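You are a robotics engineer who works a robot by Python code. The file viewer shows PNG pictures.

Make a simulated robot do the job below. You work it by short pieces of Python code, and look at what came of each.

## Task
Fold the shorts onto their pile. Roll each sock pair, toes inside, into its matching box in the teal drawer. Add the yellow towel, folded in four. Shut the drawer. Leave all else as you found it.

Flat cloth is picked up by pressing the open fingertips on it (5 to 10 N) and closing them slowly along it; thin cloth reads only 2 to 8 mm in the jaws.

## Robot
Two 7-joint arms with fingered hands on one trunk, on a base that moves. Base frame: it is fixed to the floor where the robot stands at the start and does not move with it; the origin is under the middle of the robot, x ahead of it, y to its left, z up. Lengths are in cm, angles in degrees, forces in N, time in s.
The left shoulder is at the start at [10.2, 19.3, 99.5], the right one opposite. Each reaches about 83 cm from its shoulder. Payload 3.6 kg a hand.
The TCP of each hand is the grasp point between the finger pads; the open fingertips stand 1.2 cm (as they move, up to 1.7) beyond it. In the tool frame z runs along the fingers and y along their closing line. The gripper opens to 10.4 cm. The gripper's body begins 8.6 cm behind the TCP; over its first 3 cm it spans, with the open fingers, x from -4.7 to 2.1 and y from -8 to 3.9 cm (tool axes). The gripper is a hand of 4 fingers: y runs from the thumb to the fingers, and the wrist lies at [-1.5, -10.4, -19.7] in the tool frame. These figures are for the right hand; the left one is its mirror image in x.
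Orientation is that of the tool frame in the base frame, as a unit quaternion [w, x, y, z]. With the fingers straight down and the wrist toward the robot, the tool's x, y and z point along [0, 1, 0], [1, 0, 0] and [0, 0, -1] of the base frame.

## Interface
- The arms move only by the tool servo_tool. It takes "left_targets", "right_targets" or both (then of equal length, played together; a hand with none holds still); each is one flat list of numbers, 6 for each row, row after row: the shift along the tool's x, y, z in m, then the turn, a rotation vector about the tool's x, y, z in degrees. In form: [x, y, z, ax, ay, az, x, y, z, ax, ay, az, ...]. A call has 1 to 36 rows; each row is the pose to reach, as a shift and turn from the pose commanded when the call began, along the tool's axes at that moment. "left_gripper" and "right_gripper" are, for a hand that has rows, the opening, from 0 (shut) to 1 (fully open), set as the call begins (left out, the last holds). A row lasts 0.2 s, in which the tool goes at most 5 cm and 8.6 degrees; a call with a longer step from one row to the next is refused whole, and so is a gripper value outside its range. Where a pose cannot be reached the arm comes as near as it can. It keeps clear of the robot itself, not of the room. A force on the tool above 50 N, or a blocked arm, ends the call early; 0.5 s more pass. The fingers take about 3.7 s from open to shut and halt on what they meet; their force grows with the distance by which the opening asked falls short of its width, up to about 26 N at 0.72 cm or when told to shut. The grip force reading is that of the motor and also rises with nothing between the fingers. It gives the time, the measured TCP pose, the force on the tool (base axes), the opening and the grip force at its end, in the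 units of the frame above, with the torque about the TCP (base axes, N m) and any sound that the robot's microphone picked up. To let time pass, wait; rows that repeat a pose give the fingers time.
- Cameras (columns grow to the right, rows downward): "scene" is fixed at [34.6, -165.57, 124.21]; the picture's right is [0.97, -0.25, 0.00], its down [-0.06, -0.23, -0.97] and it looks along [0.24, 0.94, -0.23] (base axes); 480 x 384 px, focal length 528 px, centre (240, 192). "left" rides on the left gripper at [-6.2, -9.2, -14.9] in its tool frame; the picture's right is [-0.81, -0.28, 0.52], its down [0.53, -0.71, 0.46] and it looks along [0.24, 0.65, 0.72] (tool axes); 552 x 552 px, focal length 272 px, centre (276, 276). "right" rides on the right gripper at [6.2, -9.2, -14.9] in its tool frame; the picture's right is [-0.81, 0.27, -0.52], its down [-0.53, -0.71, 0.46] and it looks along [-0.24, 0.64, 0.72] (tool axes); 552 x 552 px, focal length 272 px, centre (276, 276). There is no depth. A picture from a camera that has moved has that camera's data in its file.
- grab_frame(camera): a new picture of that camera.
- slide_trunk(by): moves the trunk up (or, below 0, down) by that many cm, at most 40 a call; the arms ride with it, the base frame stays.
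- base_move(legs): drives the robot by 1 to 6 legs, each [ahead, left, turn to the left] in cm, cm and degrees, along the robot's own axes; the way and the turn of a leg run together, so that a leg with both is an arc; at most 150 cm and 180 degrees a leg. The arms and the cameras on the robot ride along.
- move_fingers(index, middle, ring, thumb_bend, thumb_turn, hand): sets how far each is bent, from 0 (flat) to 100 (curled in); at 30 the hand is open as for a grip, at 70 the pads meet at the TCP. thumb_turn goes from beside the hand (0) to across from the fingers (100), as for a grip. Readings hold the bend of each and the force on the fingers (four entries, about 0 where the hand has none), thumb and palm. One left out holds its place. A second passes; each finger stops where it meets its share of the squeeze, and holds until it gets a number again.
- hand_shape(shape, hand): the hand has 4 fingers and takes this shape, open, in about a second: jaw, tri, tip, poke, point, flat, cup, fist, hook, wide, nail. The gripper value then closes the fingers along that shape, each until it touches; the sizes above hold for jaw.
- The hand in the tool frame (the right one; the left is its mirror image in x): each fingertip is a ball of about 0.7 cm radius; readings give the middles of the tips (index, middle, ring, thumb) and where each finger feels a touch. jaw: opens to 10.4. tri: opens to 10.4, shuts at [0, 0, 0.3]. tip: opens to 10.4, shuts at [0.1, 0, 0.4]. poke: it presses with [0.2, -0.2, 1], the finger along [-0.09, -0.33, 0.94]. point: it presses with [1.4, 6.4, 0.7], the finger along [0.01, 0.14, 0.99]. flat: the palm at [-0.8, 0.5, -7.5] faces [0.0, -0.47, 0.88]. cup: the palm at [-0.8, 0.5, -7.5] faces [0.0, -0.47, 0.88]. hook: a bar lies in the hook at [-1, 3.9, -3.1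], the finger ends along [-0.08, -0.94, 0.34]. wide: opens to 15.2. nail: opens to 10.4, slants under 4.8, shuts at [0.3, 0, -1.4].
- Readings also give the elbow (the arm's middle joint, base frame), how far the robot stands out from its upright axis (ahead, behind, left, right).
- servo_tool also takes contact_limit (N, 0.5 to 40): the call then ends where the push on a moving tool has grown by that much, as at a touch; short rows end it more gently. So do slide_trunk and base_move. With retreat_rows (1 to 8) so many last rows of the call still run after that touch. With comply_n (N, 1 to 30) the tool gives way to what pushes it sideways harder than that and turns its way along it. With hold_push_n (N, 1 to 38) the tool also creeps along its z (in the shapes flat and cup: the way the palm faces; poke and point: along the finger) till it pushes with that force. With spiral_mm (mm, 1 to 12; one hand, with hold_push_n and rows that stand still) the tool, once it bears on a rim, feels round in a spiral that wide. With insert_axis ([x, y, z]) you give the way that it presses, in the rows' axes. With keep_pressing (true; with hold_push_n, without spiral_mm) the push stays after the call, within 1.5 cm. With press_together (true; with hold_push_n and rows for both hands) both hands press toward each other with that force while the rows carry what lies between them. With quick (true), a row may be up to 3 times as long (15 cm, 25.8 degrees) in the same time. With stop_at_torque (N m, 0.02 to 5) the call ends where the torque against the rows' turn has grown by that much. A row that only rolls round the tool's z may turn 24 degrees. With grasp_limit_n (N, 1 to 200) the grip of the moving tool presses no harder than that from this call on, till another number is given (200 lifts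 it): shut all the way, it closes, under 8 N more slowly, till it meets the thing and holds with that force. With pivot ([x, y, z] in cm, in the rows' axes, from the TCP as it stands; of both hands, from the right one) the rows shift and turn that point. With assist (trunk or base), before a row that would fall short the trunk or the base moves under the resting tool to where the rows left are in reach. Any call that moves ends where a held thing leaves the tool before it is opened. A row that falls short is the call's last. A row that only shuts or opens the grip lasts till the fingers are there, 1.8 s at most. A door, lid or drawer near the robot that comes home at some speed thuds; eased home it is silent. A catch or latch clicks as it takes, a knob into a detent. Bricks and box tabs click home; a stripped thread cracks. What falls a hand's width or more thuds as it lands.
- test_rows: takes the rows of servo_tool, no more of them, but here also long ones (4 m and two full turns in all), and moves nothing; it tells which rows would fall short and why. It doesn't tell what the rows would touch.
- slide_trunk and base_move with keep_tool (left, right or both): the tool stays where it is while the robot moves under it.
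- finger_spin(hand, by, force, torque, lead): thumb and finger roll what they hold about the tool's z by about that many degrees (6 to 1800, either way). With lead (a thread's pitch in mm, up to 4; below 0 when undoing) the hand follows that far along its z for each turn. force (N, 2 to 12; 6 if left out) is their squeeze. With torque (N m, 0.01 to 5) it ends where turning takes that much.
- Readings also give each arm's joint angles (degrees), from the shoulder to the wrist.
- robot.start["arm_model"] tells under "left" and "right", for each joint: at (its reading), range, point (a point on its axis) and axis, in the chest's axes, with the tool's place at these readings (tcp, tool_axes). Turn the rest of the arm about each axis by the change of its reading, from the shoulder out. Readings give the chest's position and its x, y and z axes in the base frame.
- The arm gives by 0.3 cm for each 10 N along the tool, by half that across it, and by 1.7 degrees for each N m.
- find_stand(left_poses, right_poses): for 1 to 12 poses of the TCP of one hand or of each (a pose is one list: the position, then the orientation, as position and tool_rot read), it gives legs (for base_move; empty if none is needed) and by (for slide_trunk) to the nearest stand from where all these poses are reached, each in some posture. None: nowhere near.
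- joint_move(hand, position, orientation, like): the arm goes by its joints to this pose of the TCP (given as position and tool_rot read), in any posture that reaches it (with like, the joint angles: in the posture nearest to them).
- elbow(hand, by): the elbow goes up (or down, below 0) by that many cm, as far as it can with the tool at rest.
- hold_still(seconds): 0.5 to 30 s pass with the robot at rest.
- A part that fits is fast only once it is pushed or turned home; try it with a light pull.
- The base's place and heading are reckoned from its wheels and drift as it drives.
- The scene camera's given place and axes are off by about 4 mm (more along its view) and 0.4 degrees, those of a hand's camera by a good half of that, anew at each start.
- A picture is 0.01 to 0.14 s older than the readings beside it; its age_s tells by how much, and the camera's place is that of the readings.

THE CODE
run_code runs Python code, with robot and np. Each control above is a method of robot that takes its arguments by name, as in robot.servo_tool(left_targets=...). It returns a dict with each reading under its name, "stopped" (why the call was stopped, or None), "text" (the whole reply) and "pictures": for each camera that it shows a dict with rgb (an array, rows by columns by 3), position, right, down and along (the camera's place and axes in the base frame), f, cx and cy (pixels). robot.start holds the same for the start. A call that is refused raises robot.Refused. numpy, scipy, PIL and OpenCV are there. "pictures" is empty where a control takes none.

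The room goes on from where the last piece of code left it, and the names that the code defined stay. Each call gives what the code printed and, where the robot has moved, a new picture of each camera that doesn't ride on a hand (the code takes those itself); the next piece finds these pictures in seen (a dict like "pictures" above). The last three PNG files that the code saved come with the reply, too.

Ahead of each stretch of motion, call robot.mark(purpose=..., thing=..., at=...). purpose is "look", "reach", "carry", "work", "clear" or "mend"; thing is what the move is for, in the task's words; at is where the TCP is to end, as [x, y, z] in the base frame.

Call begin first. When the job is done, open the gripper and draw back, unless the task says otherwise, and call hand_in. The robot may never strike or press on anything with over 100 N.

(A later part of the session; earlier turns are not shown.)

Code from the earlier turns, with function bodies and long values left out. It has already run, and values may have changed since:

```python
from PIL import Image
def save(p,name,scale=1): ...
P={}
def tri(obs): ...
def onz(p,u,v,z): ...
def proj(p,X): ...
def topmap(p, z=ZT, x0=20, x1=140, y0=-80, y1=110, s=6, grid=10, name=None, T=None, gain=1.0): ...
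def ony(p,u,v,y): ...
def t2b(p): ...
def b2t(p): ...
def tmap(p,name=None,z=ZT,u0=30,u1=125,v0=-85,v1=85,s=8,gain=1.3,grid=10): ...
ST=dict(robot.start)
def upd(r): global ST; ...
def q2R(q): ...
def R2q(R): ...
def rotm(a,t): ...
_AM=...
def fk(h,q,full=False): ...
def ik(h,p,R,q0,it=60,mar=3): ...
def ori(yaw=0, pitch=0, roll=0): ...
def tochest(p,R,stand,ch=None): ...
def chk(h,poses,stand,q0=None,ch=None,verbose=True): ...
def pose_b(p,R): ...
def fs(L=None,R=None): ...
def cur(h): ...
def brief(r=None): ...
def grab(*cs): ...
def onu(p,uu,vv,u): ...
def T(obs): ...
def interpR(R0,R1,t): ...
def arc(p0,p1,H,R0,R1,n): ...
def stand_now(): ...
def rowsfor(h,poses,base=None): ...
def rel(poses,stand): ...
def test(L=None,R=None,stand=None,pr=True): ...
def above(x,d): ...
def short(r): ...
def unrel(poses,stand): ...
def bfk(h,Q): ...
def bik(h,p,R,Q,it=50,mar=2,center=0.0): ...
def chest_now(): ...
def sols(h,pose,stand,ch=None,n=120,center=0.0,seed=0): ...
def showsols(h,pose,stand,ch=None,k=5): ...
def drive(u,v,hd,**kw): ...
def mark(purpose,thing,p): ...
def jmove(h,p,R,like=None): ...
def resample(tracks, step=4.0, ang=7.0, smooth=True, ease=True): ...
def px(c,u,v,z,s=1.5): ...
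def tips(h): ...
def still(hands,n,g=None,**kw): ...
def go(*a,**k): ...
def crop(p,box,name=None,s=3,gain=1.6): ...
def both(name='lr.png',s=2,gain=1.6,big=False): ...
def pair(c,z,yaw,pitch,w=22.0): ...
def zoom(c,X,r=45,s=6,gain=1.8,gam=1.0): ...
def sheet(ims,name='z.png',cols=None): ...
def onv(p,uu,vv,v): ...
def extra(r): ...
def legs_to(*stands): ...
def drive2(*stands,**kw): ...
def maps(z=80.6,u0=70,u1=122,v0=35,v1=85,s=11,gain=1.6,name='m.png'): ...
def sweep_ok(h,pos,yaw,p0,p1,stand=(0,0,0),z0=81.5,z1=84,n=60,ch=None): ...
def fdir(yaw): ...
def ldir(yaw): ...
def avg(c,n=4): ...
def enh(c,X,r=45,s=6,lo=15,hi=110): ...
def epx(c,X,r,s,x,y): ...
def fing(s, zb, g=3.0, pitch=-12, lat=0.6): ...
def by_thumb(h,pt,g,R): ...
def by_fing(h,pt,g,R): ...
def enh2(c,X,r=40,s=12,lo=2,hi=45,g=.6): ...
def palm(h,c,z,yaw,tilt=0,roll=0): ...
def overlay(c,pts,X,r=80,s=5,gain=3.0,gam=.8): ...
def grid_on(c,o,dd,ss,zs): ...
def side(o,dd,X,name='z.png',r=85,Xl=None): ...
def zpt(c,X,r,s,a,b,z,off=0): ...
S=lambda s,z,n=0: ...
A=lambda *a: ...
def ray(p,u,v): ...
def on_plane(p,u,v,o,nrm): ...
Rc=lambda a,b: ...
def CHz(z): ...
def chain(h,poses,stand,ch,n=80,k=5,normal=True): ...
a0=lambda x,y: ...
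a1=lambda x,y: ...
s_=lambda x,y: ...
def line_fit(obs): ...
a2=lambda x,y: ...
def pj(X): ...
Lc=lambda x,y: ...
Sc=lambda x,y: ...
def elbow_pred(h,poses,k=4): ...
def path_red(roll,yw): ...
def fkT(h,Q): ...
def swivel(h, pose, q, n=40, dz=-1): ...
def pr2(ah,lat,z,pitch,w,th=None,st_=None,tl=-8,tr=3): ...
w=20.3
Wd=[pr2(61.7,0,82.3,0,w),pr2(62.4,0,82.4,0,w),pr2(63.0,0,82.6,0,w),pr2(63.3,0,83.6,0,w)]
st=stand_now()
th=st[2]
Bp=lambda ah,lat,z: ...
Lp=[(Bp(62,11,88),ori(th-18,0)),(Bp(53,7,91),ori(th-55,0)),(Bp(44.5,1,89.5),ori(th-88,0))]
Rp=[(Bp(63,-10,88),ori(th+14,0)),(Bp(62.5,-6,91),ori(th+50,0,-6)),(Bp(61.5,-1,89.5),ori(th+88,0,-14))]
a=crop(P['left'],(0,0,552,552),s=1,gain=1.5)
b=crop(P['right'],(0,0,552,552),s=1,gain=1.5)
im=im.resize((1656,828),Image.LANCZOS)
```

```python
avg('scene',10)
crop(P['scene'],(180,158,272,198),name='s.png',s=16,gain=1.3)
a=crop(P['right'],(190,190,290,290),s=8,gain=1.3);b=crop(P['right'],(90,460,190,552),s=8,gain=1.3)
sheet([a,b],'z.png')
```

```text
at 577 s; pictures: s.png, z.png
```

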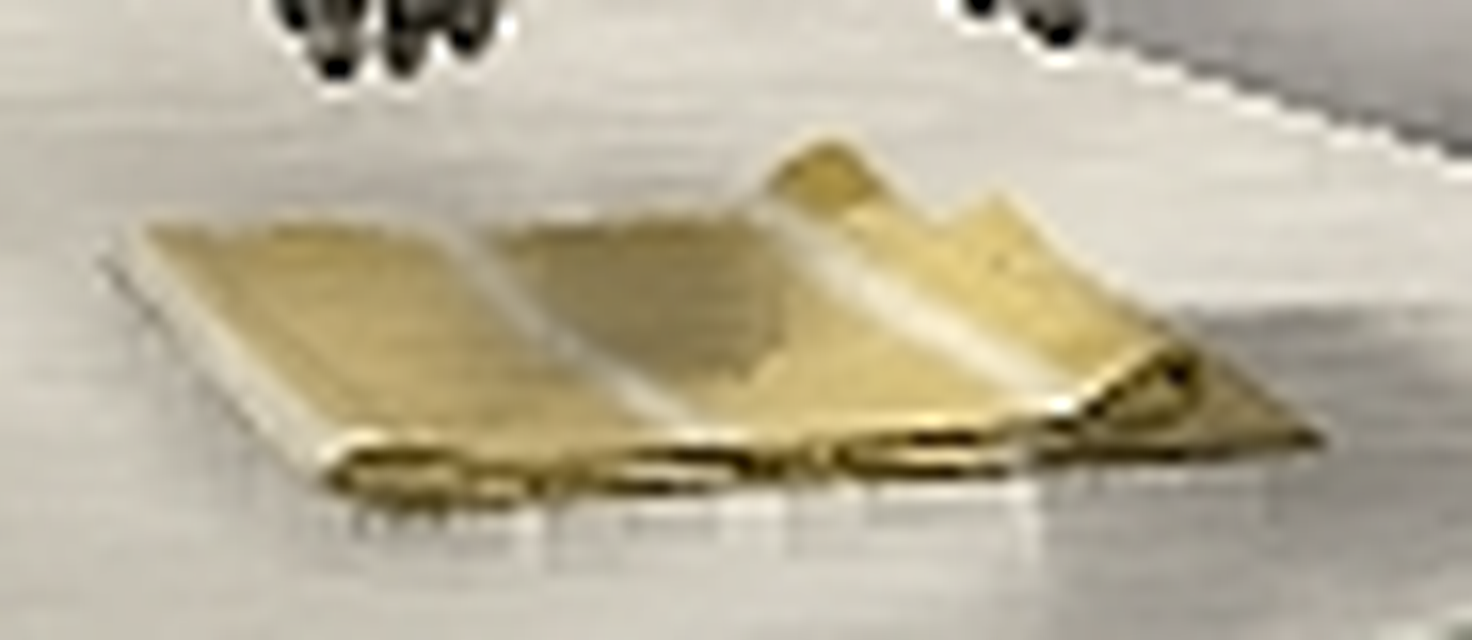

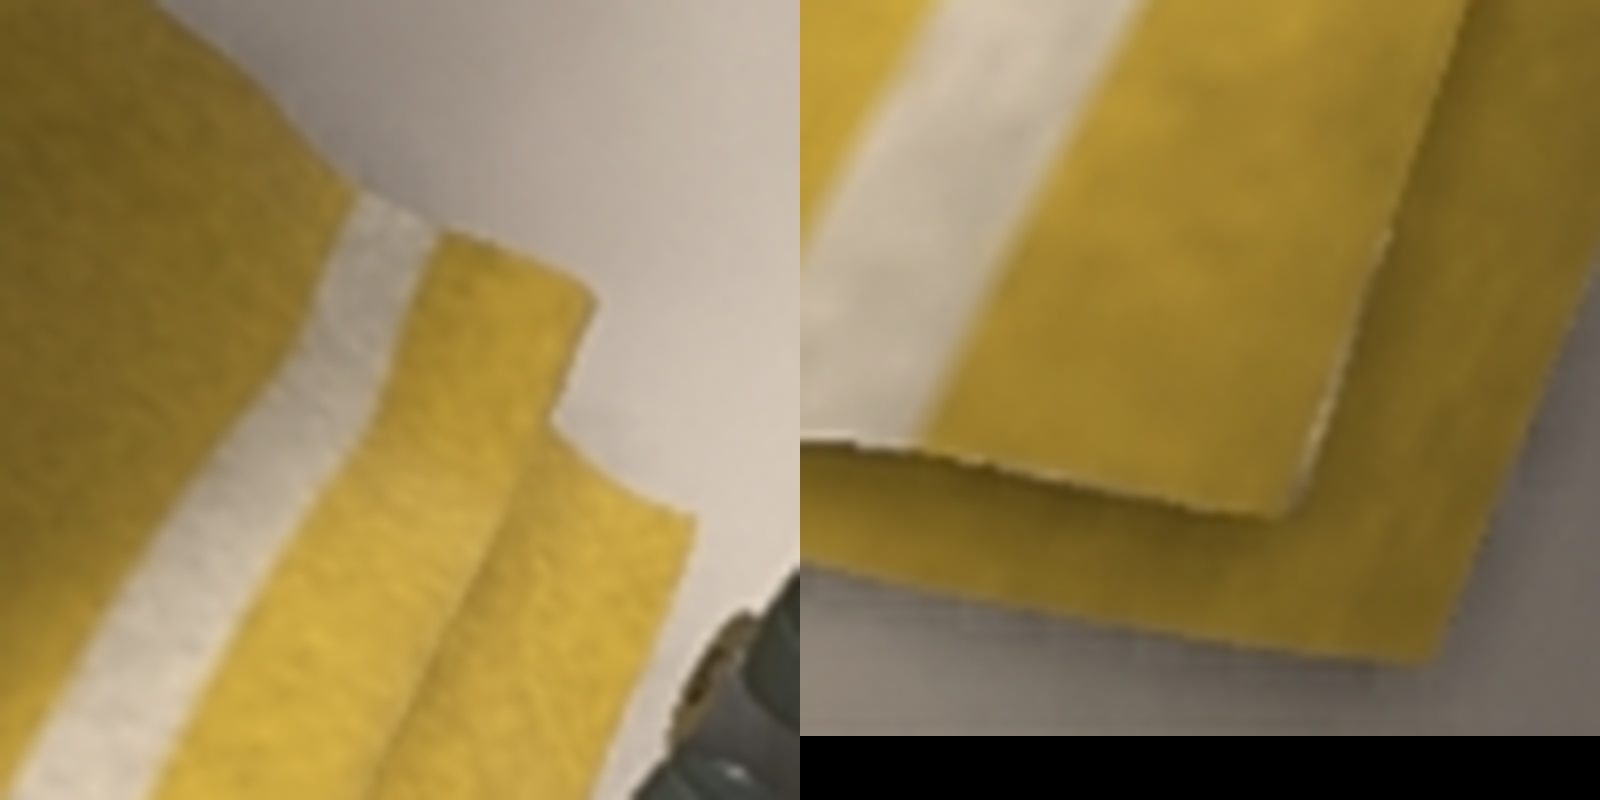

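```python
print(st,th)
def ahl(p):
    d=np.array(p,float)-A(st[0],st[1],0);return np.array([d@fdir(th),d@ldir(th),p[2]]).round(1)
pl,Rl=cur('left');pr_,Rr=cur('right');print(ahl(pl),ahl(pr_))
Lw=[(Bp(43,13,90.5),Rl),(Bp(42,19,91),Rl)]
Rw=[(Bp(61.2,0.3,88.5),ori(th+48,0,-6)),(Bp(60.4,0.9,85.5),ori(th+2,0))]
r=test(Lw,Rw)
r=test(Lw+[Lw[-1]]*2,Rw+[(Bp(60.3,0.9,82.0),ori(th+2,0)),(Bp(57.5,0.9,88),ori(th+2,25))])
print(b2t(ST['left_elbow']),b2t(ST['right_elbow']))
```

```text
(np.float64(35.2668454948277), np.float64(27.084329580847143), np.float64(-11.2)) -11.2
[44.4  1.1 89.4] [61.5 -1.1 89.6]
every row is in reach
left fingertips at the last pose, as now bent (base frame): [[68.8, 52.5, 90.6], [70.5, 52.6, 90.6], [72.1, 52.6, 90.9], [69.1, 57.8, 90.7]]
right fingertips at the last pose, as now bent (base frame): [[90.9, 38.6, 85.1], [91.0, 36.9, 85.1], [91.2, 35.3, 85.4], [85.7, 37.7, 85.1]]
every row is in reach
left fingertips at the last pose, as now bent (base frame): [[68.8, 52.5, 90.6], [70.5, 52.6, 90.6], [72.1, 52.6, 90.9], [69.1, 57.8, 90.7]]
right fingertips at the last pose, as now bent (base frame): [[87.9, 38.5, 88.7], [88.0, 36.8, 88.7], [88.1, 35.2, 89.0], [83.1, 37.6, 86.5]]
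[ 74.26502419  57.14495763 112.4       ] [ 64.71304776  -9.66010091 111.9       ]
at 577 s; pictures: scene
```

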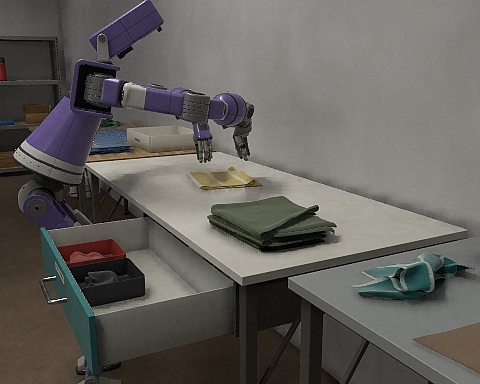

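```python
mark('mend','yellow towel',Rw[-1][0])
r=go(L=Lw,R=Rw,gr=0.42)
brief()
for c in ('left','right','scene'): avg(c,4)
a=crop(P['left'],(0,0,552,552),s=1,gain=1.5);b=crop(P['right'],(0,0,552,552),s=1,gain=1.5)
im=Image.new('RGB',(1104,552));im.paste(a,(0,0));im.paste(b,(552,0));im=im.resize((1656,828),Image.LANCZOS);im.save('lr.png')
crop(P['scene'],(180,138,272,198),name='s.png',s=14,gain=1.3)
print([ahl(t) for t in tips('right')]);print(b2t(ST['left_elbow']),b2t(ST['right_elbow']))
```

```text
t=580.5 stopped=None
 l p=[80.1 37.6 91. ] y=[-0.16 -0.99 -0.  ] z=[ 0.  0. -1.] F=[-0.  -0.6  0. ] gap=3.84 grip=0.2 ff=[0.1, 0.0, 0.1, 0.1, 0.1, 0.0] q=[104  69 -86 113 111 -59 -54]
 r p=[94.7 16.2 85.4] y=[ 0.99 -0.16  0.01] z=[ 0. -0. -1.] F=[-0.   0.3 -0.4] gap=4.26 grip=0.1 ff=[0.1, 0.0, 0.0, 0.0, 0.0, 0.0] q=[106  18 -96  86  42 -68  77]
t=580.5 stopped=None
 l p=[80.1 37.6 91. ] y=[-0.16 -0.99 -0.  ] z=[ 0.  0. -1.] F=[-0.  -0.6  0. ] gap=3.84 grip=0.2 ff=[0.1, 0.0, 0.1, 0.1, 0.1, 0.0] q=[104  69 -86 113 111 -59 -54]
 r p=[94.7 16.2 85.4] y=[ 0.99 -0.16  0.01] z=[ 0. -0. -1.] F=[-0.   0.3 -0.4] gap=4.26 grip=0.1 ff=[0.1, 0.0, 0.0, 0.0, 0.0, 0.0] q=[106  18 -96  86  42 -68  77]
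[array([63.3,  1.6, 85.1]), array([63.4, -0.1, 85. ]), array([63.6, -1.8, 85.3]), array([57.4,  0.8, 85.1])]
[ 64.76556552  69.48231087 114.2       ] [ 66.45116263  -5.85943561 110.7       ]
at 580 s; pictures: scene, lr.png, s.png
```

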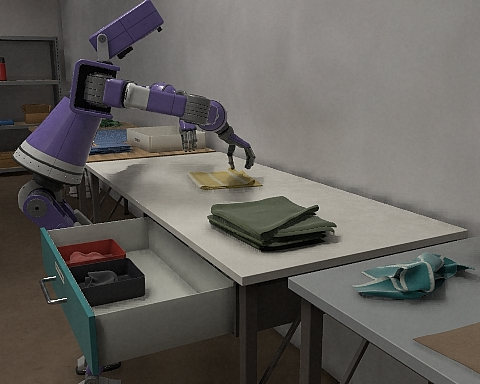

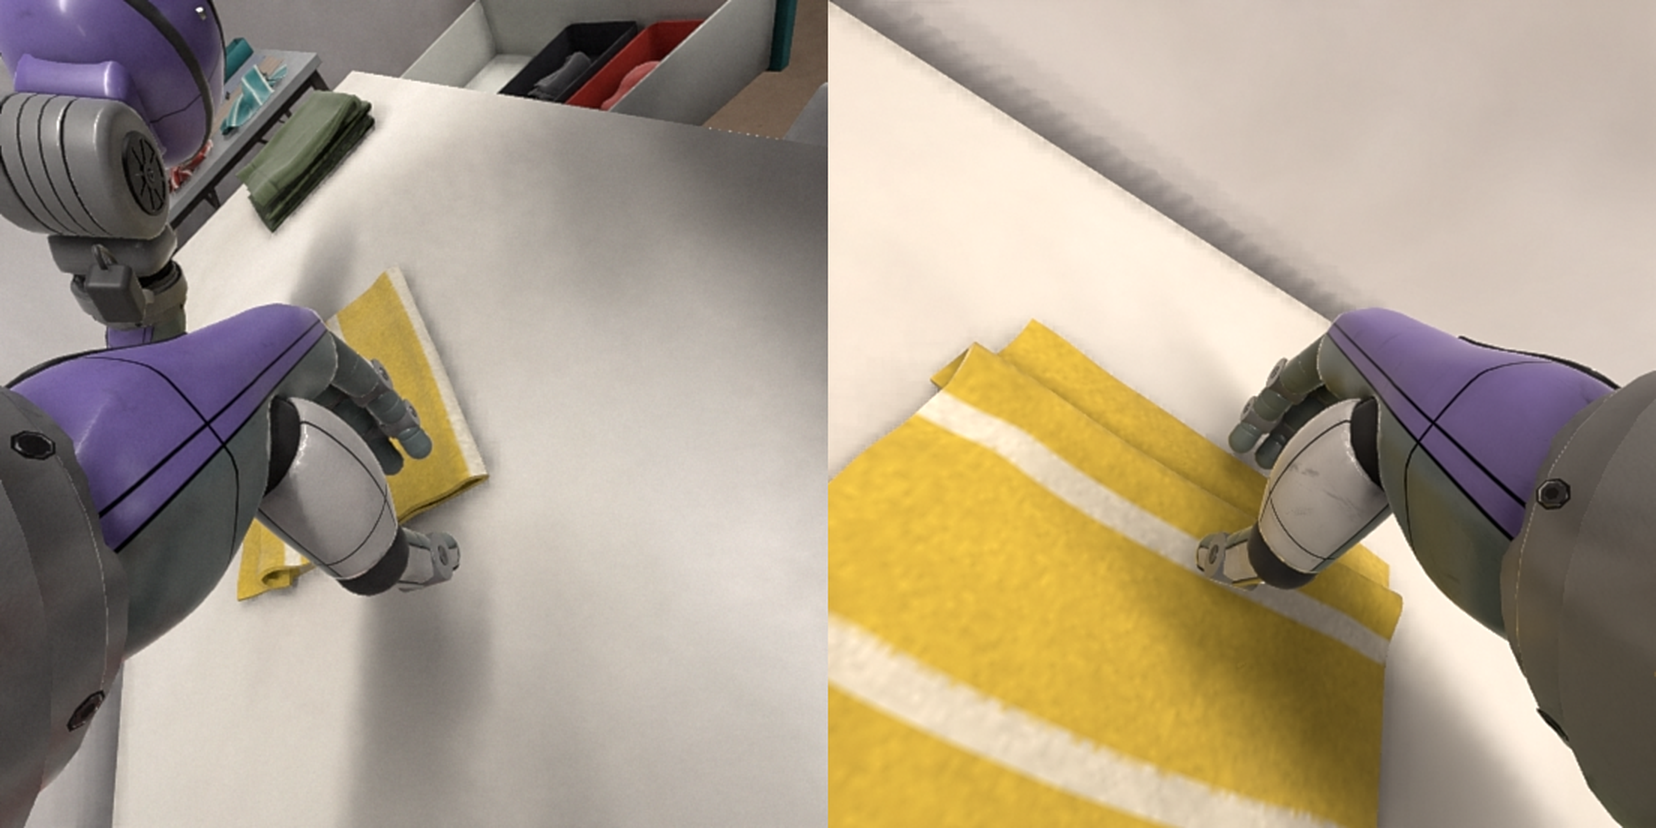

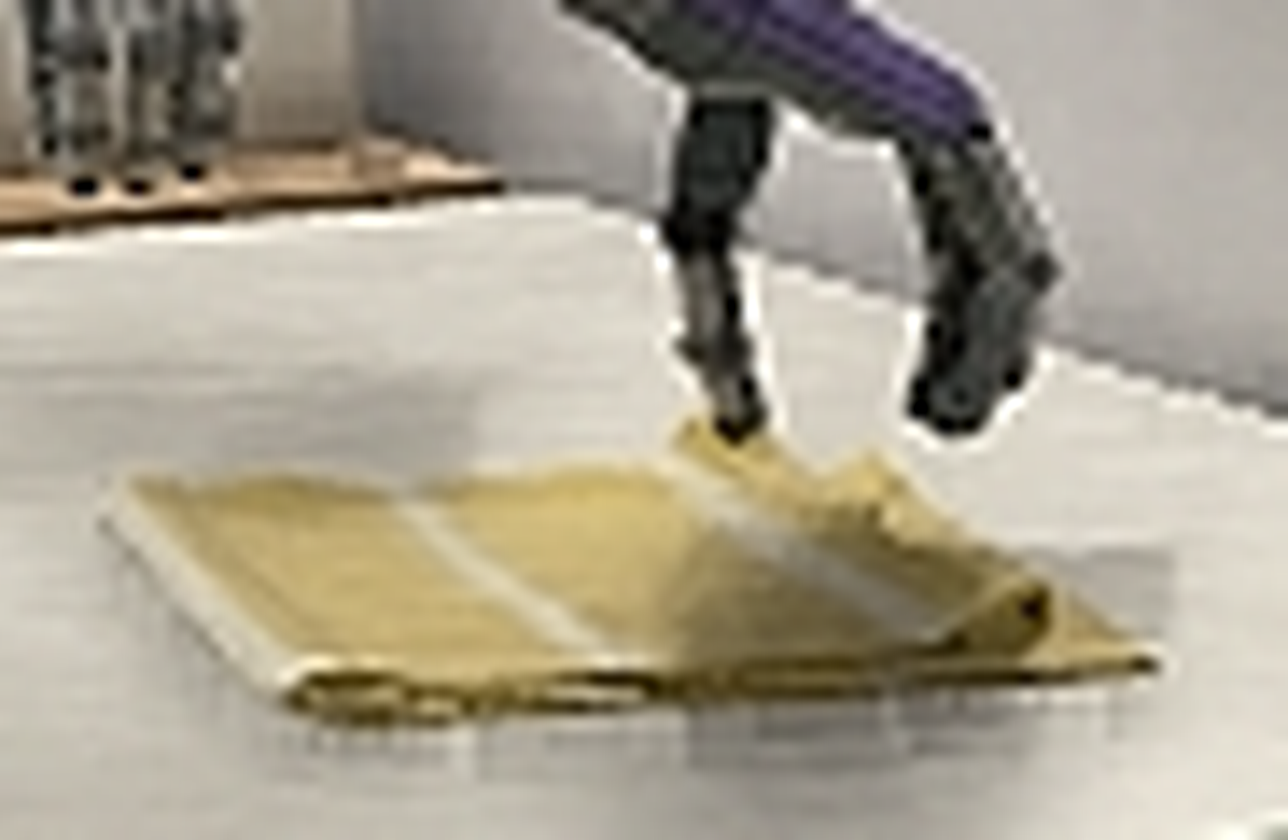

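```python
a=crop(P['left'],(150,345,230,415),s=10,gain=1.4);b=crop(P['right'],(50,205,150,290),s=8,gain=1.2)
sheet([a,b],'z.png')
```

```text
at 580 s; pictures: z.png
```

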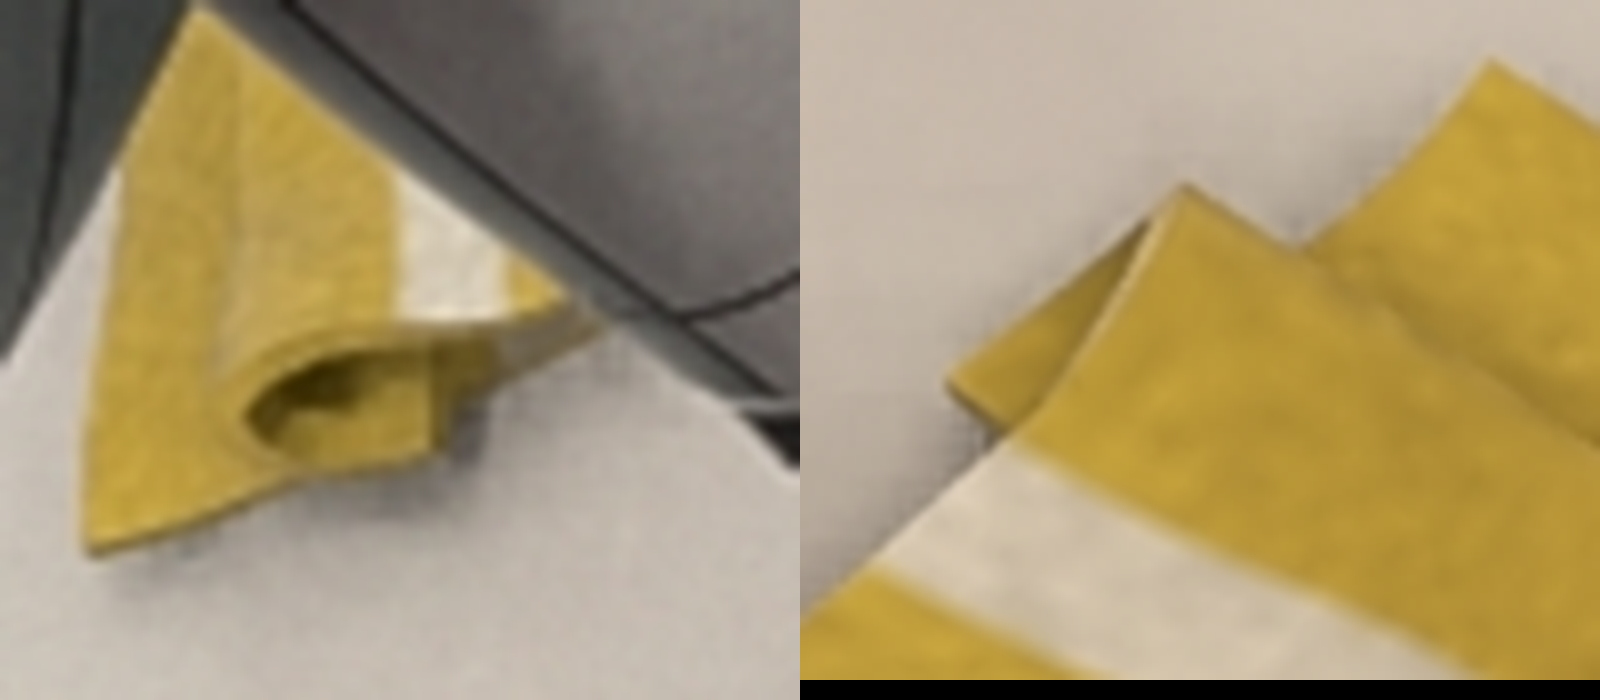

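```python
L_,R_=P['left'],P['right']
for n,l,r_ in [('flap corner',(193.5,390.5),(68.1,253.1)),('bottom corner',(158.7,400.3),(136.6,212.4)),('stripe far',(190,377.3),(76.3,260)),('stripe near',(200.7,377),(59,276)),('apex',(173,385),(98,228))]:
    x,e=T([(L_,*l),(R_,*r_)]);print(n,x,ahl(x),e)
tmap(R_,name='m.png',z=82.2,u0=82,u1=106,v0=-3,v1=35,s=24,gain=1.2,grid=2)
```

```text
flap corner [96.6 29.8 80.6] [59.6 14.6 80.6] [0.03, 0.03]
bottom corner [102.   27.7  81. ] [65.3 13.6 81. ] [0.04, 0.04]
stripe far [95.7 28.8 81.8] [58.9 13.4 81.8] [0.06, 0.06]
stripe near [94.7 29.2 81.1] [57.9 13.6 81.1] [0.01, 0.01]
apex [97.9 28.7 82.7] [61.1 13.8 82.7] [0.19, 0.19]
at 580 s; pictures: m.png
```

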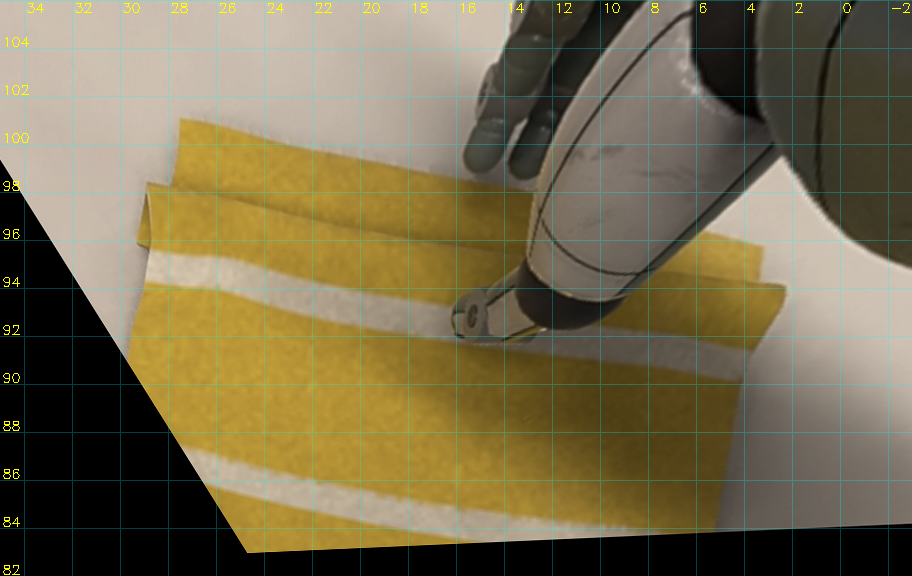

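```python
mark('mend','yellow towel',Bp(58.6,0.9,87.0))
r=go(R=[(Bp(60.5,0.9,82.05),ori(th+2,-4))],step=1.2)
rows=[(Bp(60.5-0.7*t,0.9,82.05+0.35*t*t),ori(th+2,-4)) for t in np.linspace(0,1,9)[1:]]
r=go(R=rows,gr=0,show=False)
brief()
for c in ('left','right','scene'): avg(c,3)
a=crop(P['left'],(130,320,260,430),s=6,gain=1.4);b=crop(P['right'],(20,200,420,480),s=2,gain=1.2)
sheet([a,b],'z.png')
crop(P['scene'],(180,138,272,198),name='s.png',s=12,gain=1.3)
```

```text
t=581.7 stopped=None
 l p=[80.1 37.6 91. ] y=[-0.16 -0.99 -0.  ] z=[ 0.  0. -1.] F=[-0.  -0.6 -0.1] gap=3.84 grip=0.1 ff=[0.0, 0.0, 0.0, 0.1, 0.0, 0.1] q=[104  69 -86 113 111 -59 -53]
 r p=[94.8 16.2 82. ] y=[ 0.98 -0.16 -0.07] z=[-0.07  0.01 -1.  ] F=[ 0.3  0.  -0.5] gap=4.26 grip=0.0 ff=[0.0, 0.1, 0.1, 0.0, 0.0, 0.1] q=[102  16 -95  78  45 -65  73]
t=582.4 stopped=None
 l p=[80.1 37.6 91. ] y=[-0.16 -0.99 -0.  ] z=[ 0.  0. -1.] F=[-0.1 -0.7  0. ] gap=3.84 grip=0.0 ff=[0.1, 0.0, 0.1, 0.0, 0.0, 0.1] q=[104  69 -86 113 111 -59 -54]
 r p=[94.1 16.4 82.4] y=[ 0.98 -0.16 -0.07] z=[-0.07  0.01 -1.  ] F=[ 0.3  0.  -0.4] gap=2.93 grip=0.1 ff=[0.1, 0.0, 0.0, 0.0, 0.0, 0.1] q=[103  17 -95  81  45 -67  74]
at 583 s; pictures: scene, z.png, s.png
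```

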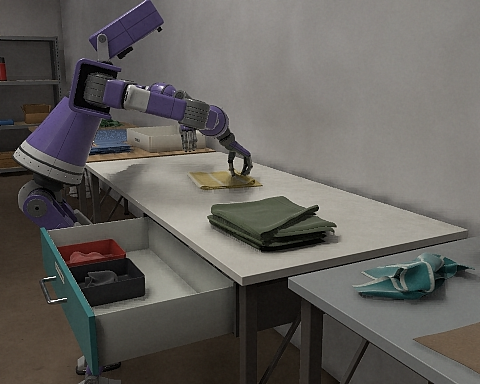

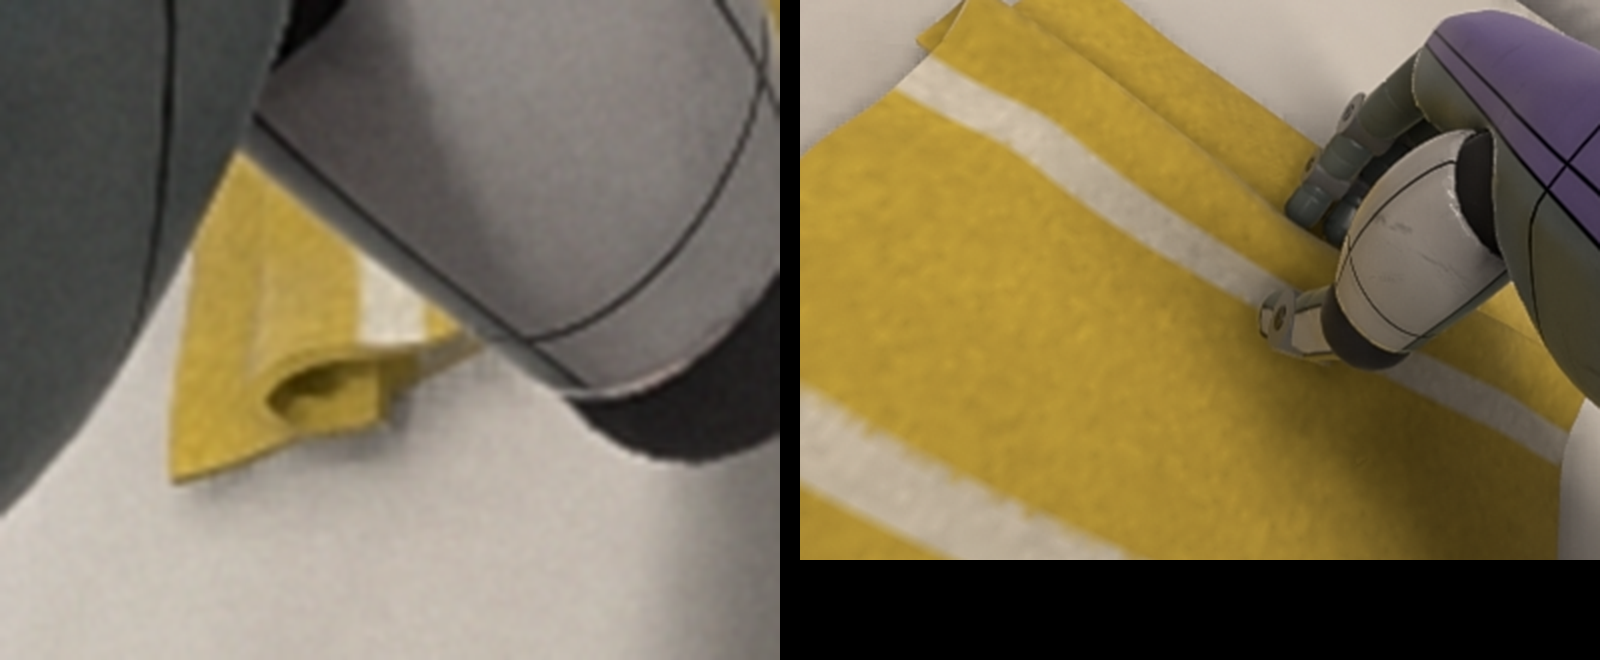

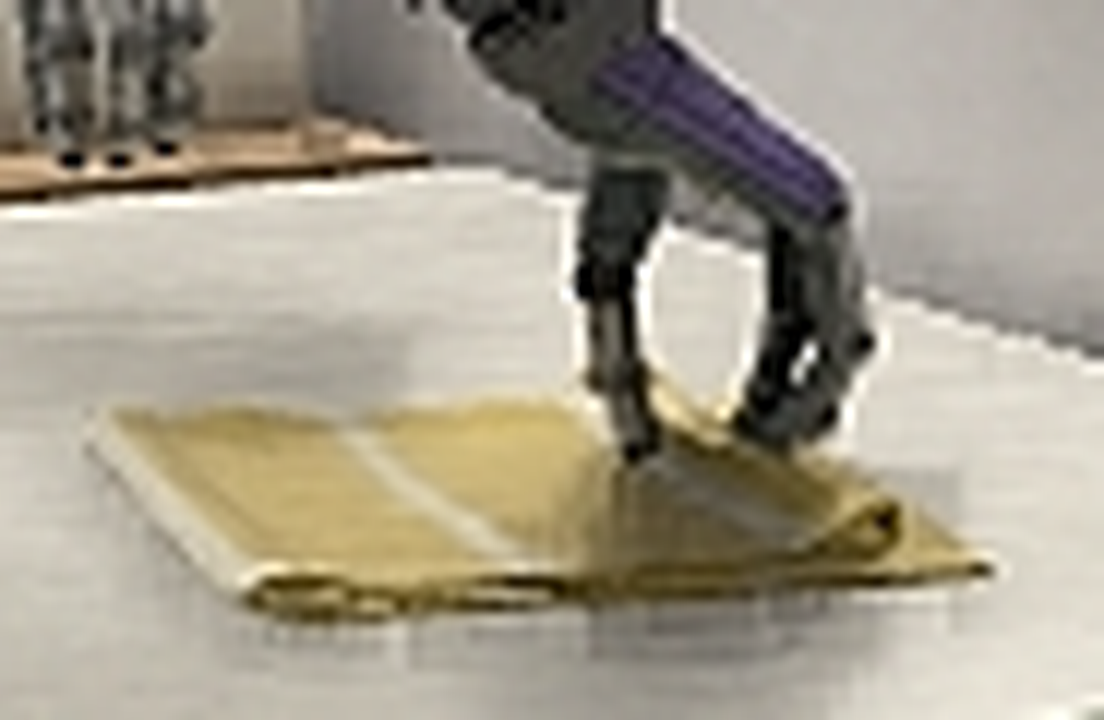

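```python
r=robot.grab_frame(camera='right');print(r['text'][:600])
for c in ('left','right','scene'): avg(c,3)
a=crop(P['left'],(130,320,260,430),s=6,gain=1.4);b=crop(P['right'],(20,200,420,480),s=2,gain=1.2)
sheet([a,b],'z.png')
crop(P['scene'],(180,138,272,198),name='s.png',s=12,gain=1.3)
```

```text
taken
at 584 s; pictures: z.png, s.png
```

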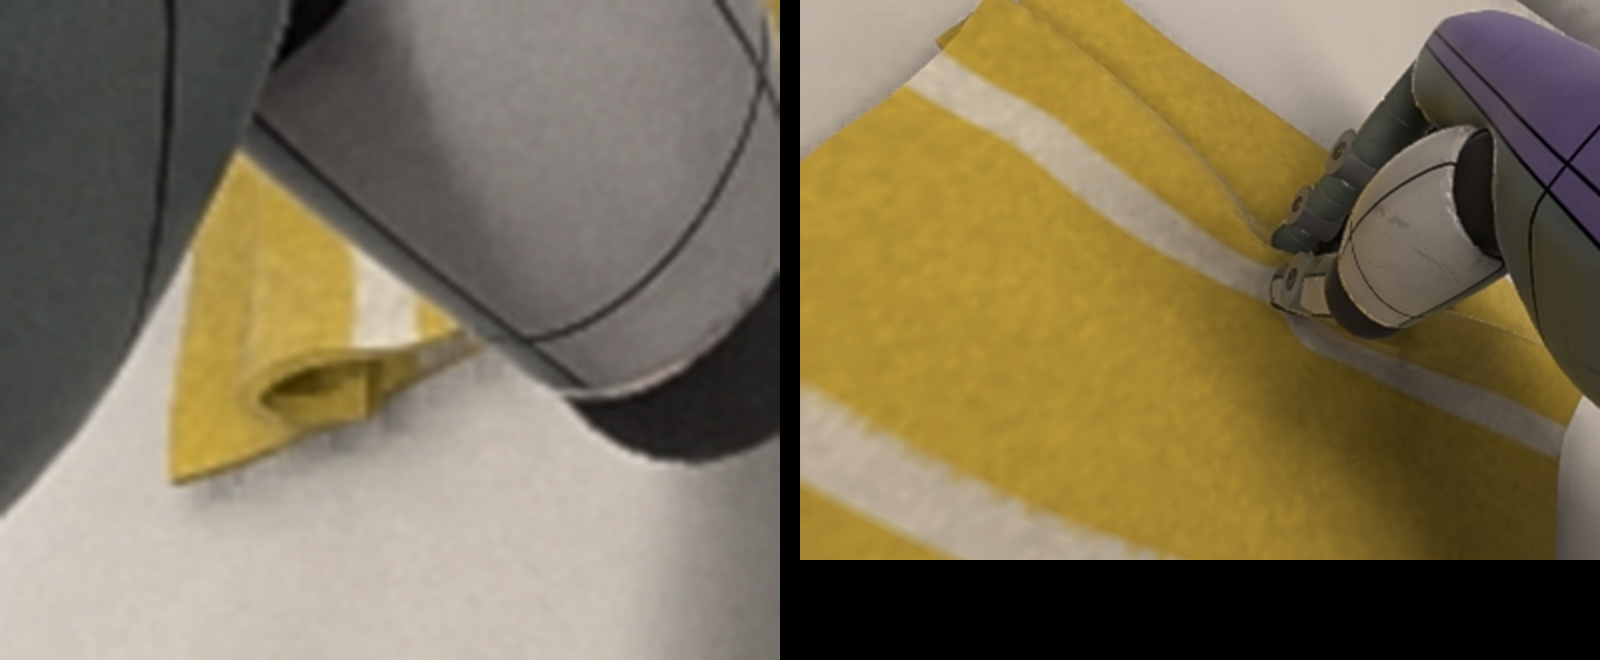

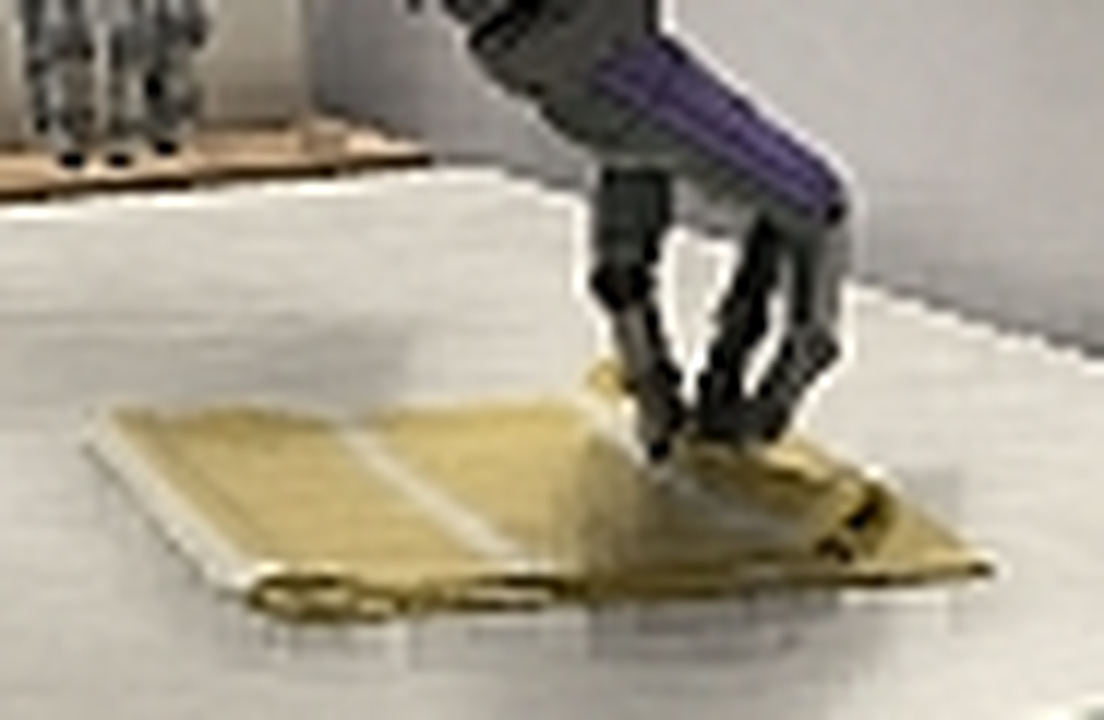

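```python
still(['right'],1,g=0);brief()
r=go(R=[(Bp(59.6,0.9,84.5),ori(th+2,4)),(Bp(58.2,0.9,87.6),ori(th+2,22))],step=1.0,ang=5)
for c in ('left','right','scene'): avg(c,3)
a=crop(P['left'],(130,320,260,430),s=6,gain=1.4);b=crop(P['right'],(20,200,420,480),s=2,gain=1.2)
sheet([a,b],'z.png')
crop(P['scene'],(180,138,272,198),name='s.png',s=12,gain=1.3)
```

```text
>> left_mean force: [0.11, -0.69, -0.01]
   >> right_mean force: [0.13, 0.17, -0.15]
t=584.3 stopped=None
 l p=[80.1 37.6 91. ] y=[-0.16 -0.99 -0.  ] z=[ 0.  0. -1.] F=[-0.1 -0.7  0. ] gap=3.84 grip=0.0 ff=[0.1, 0.0, 0.1, 0.1, 0.0, 0.0] q=[104  69 -86 113 111 -59 -54]
 r p=[94.1 16.4 82.4] y=[ 0.98 -0.16 -0.07] z=[-0.07  0.01 -1.  ] F=[0.1 0.1 0. ] gap=0.00 grip=15.7 ff=[0.0, 0.0, 0.0, 0.1, 0.1, 0.1] q=[103  17 -95  81  45 -67  74]
t=586.1 stopped=None
 l p=[80.1 37.6 91. ] y=[-0.16 -0.99 -0.  ] z=[ 0.  0. -1.] F=[-0.1 -0.6  0.1] gap=3.84 grip=0.1 ff=[0.0, 0.0, 0.0, 0.0, 0.0, 0.0] q=[104  69 -86 113 111 -59 -54]
 r p=[92.5 16.6 87.7] y=[ 0.91 -0.15  0.38] z=[ 0.37 -0.05 -0.93] F=[ 0.   0.2 -0.5] gap=0.00 grip=15.9 ff=[0.1, 0.1, 0.0, 0.0, 0.0, 0.1] q=[ 102   23 -101  105   11  -77   97]
at 586 s; pictures: scene, z.png, s.png
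```

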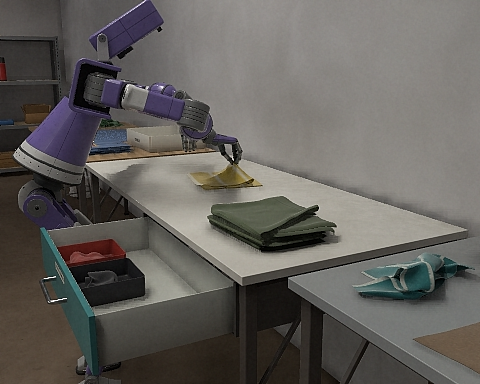

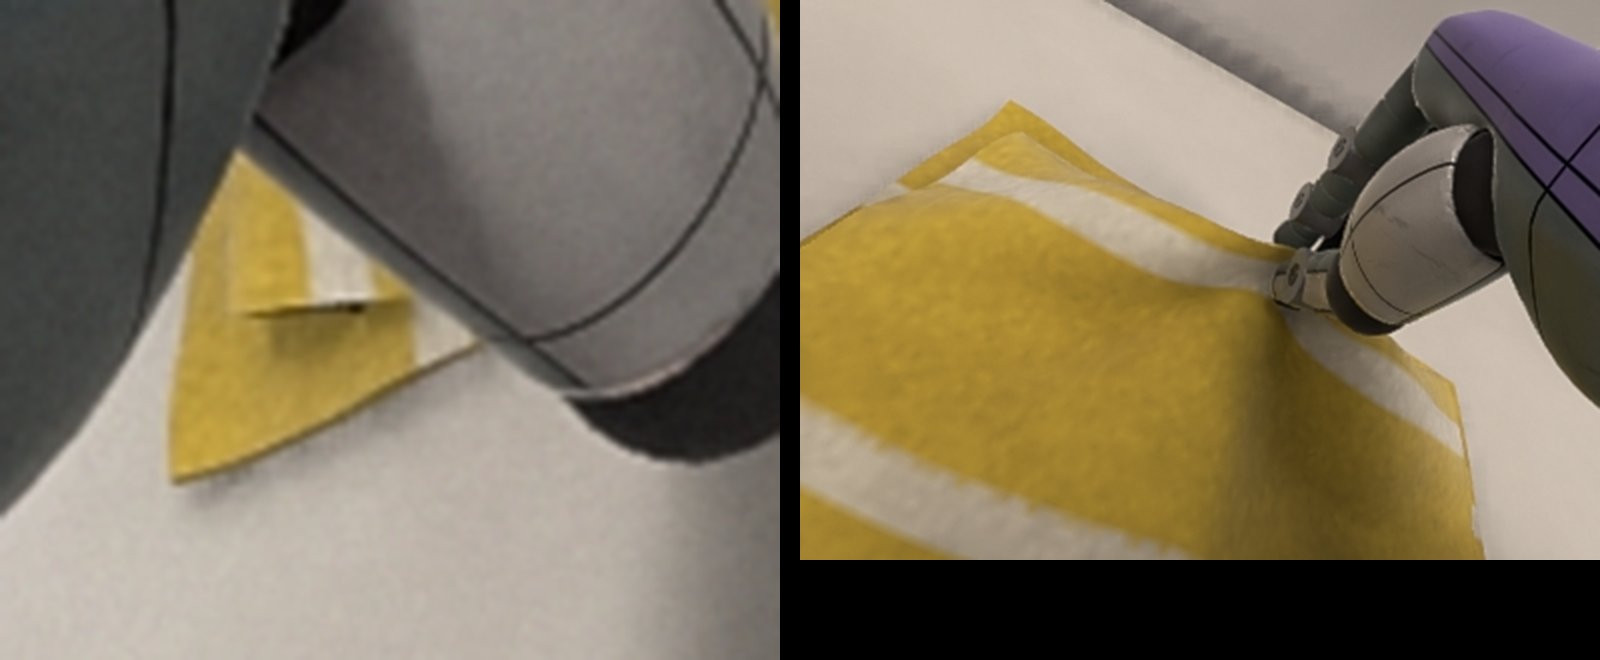

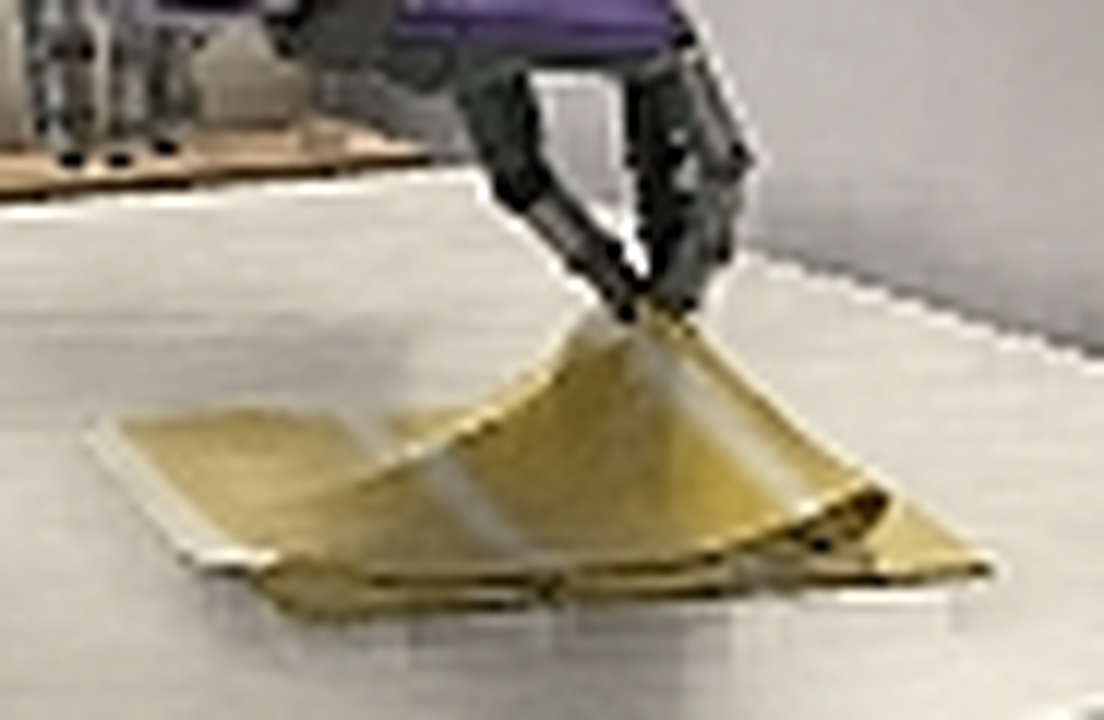

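```python
a=crop(P['left'],(0,0,552,552),s=1,gain=1.5);b=crop(P['right'],(0,0,552,552),s=1,gain=1.3)
im=Image.new('RGB',(1104,552));im.paste(a,(0,0));im.paste(b,(552,0));im=im.resize((1656,828),Image.LANCZOS);im.save('lr.png')
crop(P['left'],(200,160,350,360),name='z.png',s=5,gain=1.4)
print([ahl(t) for t in tips('right')]);print(b2t(ST['left_elbow']),b2t(ST['right_elbow']))
print(_AM['right']['rg'])
```

```text
[array([58.8,  1.5, 87.4]), array([58.8, -0.2, 87.4]), array([58.3, -1.8, 87.6]), array([57.5,  0.9, 87. ])]
[ 64.76556552  69.48231087 114.2       ] [ 64.75538982  -8.23100779 109.        ]
[[ -66.  170.]
 [ -23.  147.]
 [-147.  147.]
 [   2.  144.]
 [-164.  164.]
 [-115.  115.]
 [-172.  172.]]
at 586 s; pictures: lr.png, z.png
```

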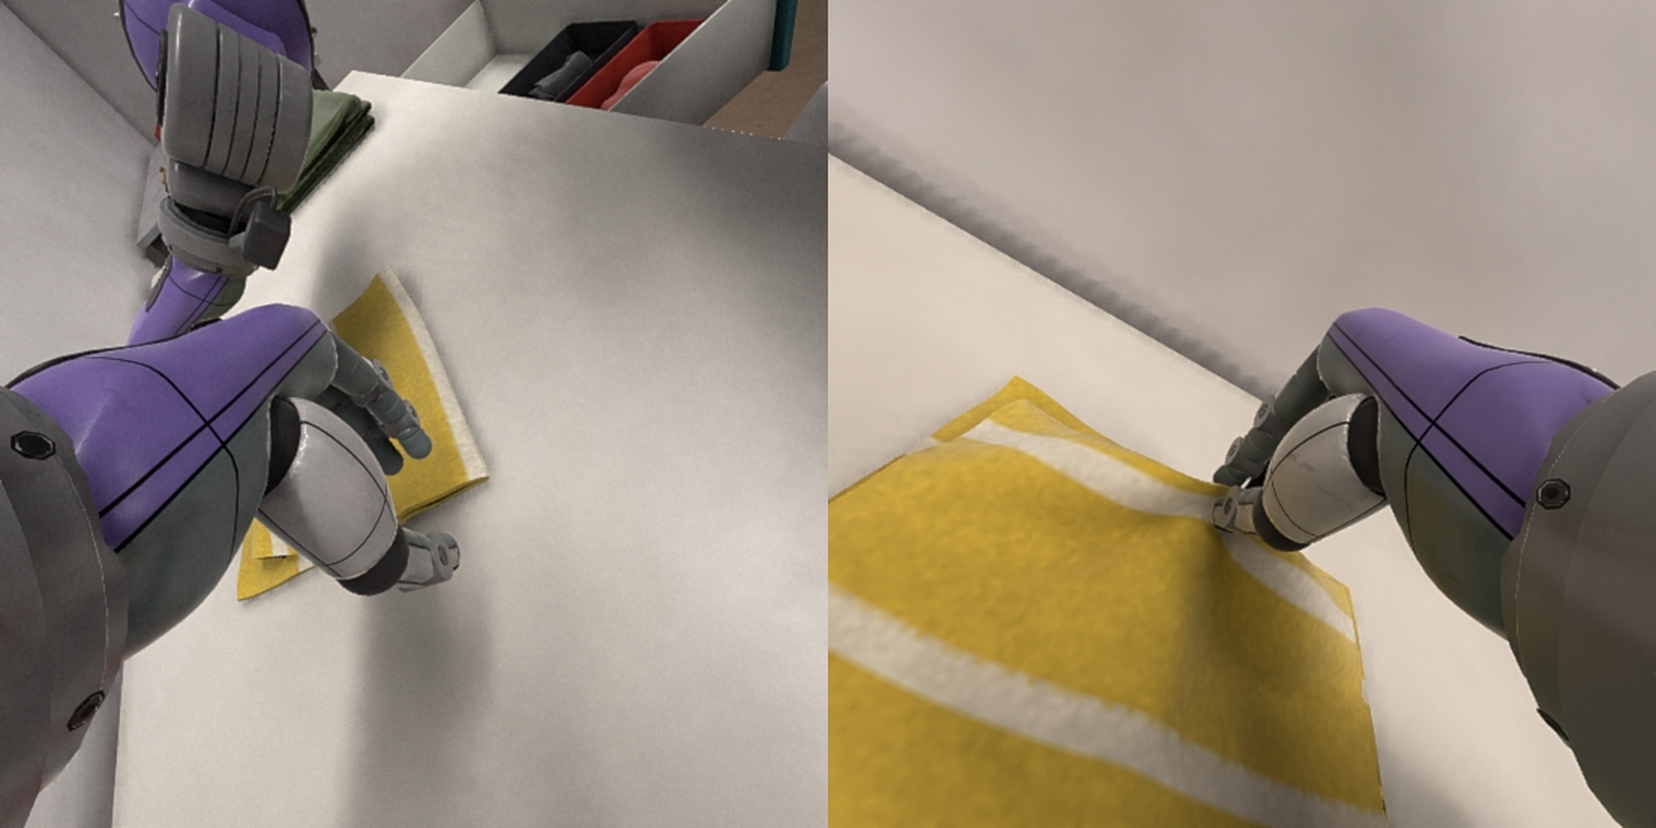

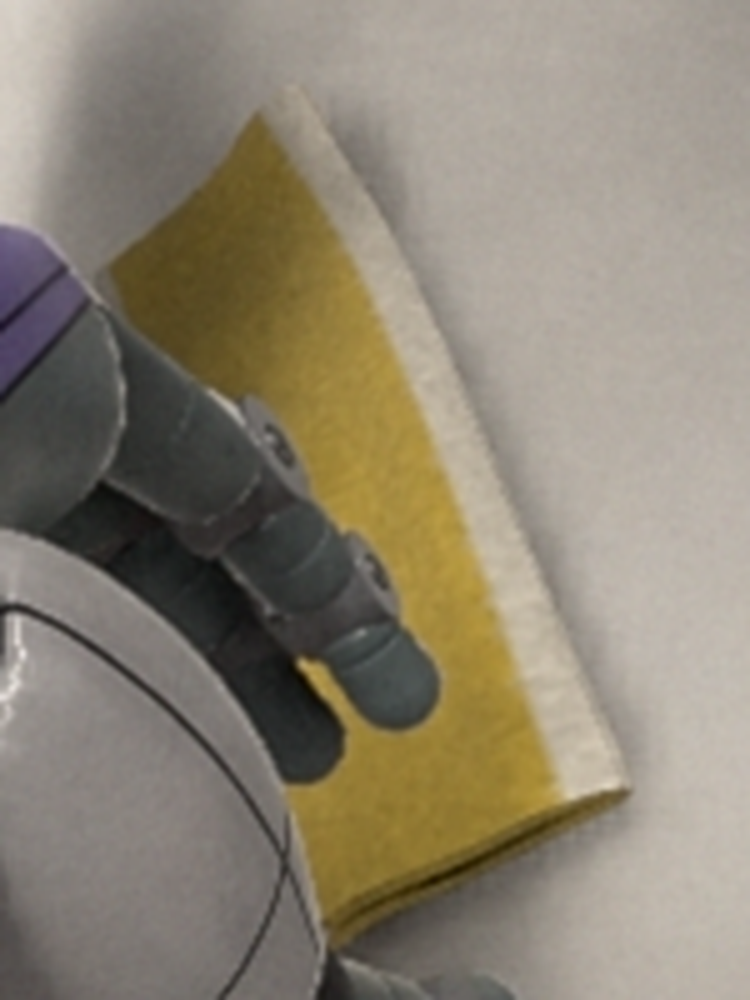

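```python
mark('mend','yellow towel',Bp(59.8,0.9,82.6))
r=go(R=[(Bp(59.4,0.9,84.6),ori(th+2,10)),(Bp(59.9,0.9,82.5),ori(th+2,2))],step=1.0,ang=5,show=False)
still(['right'],1,g=0.40)
pL,pR=pr2(44.6,0.0,86.0,8,21.0)
print(ahl(pL[0]),ahl(pR[0]))
pl,Rl=cur('left')
Lw=[(Bp(42.5,19,90.5),ori(th-62,2)),(Bp(43.5,15,89),ori(th-32,6)),pL]
Rw=[(Bp(59.3,0.5,86.5),ori(th+2,3)),(Bp(52,-6,88),ori(th+3,6)),pR]
r=test(Lw,Rw)
brief()
for c in ('left','right','scene'): avg(c,3)
a=crop(P['left'],(130,160,360,430),s=3,gain=1.4);b=crop(P['right'],(0,160,420,552),s=2,gain=1.2)
sheet([a,b],'z.png')
crop(P['scene'],(180,138,272,198),name='s.png',s=12,gain=1.3)
```

```text
>> left_mean force: [0.12, -0.66, 0.05]
   >> right_mean force: [0.19, 0.24, 0.19]
[44.6 10.5 86. ] [ 44.6 -10.5  86. ]
every row is in reach
left fingertips at the last pose, as now bent (base frame): [[74.7, 45.8, 86.0], [74.9, 47.5, 86.0], [75.1, 49.1, 86.3], [69.6, 47.0, 85.3]]
right fingertips at the last pose, as now bent (base frame): [[75.8, 26.6, 86.0], [75.9, 25.0, 86.0], [76.1, 23.4, 86.5], [70.2, 25.5, 85.4]]
t=589.1 stopped=None
 l p=[80.1 37.6 91. ] y=[-0.16 -0.99 -0.  ] z=[ 0.  0. -1.] F=[ 0.  -0.7  0.1] gap=3.84 grip=0.1 ff=[0.0, 0.0, 0.0, 0.1, 0.0, 0.0] q=[104  69 -86 113 111 -59 -53]
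 r p=[94.2 16.3 82.5] y=[ 0.99 -0.16  0.04] z=[ 0.04 -0.01 -1.  ] F=[0.1 0.3 0. ] gap=4.07 grip=0.0 ff=[0.0, 0.0, 0.0, 0.1, 0.1, 0.1] q=[103  18 -98  86  36 -66  81]
at 589 s; pictures: scene, z.png, s.png
```

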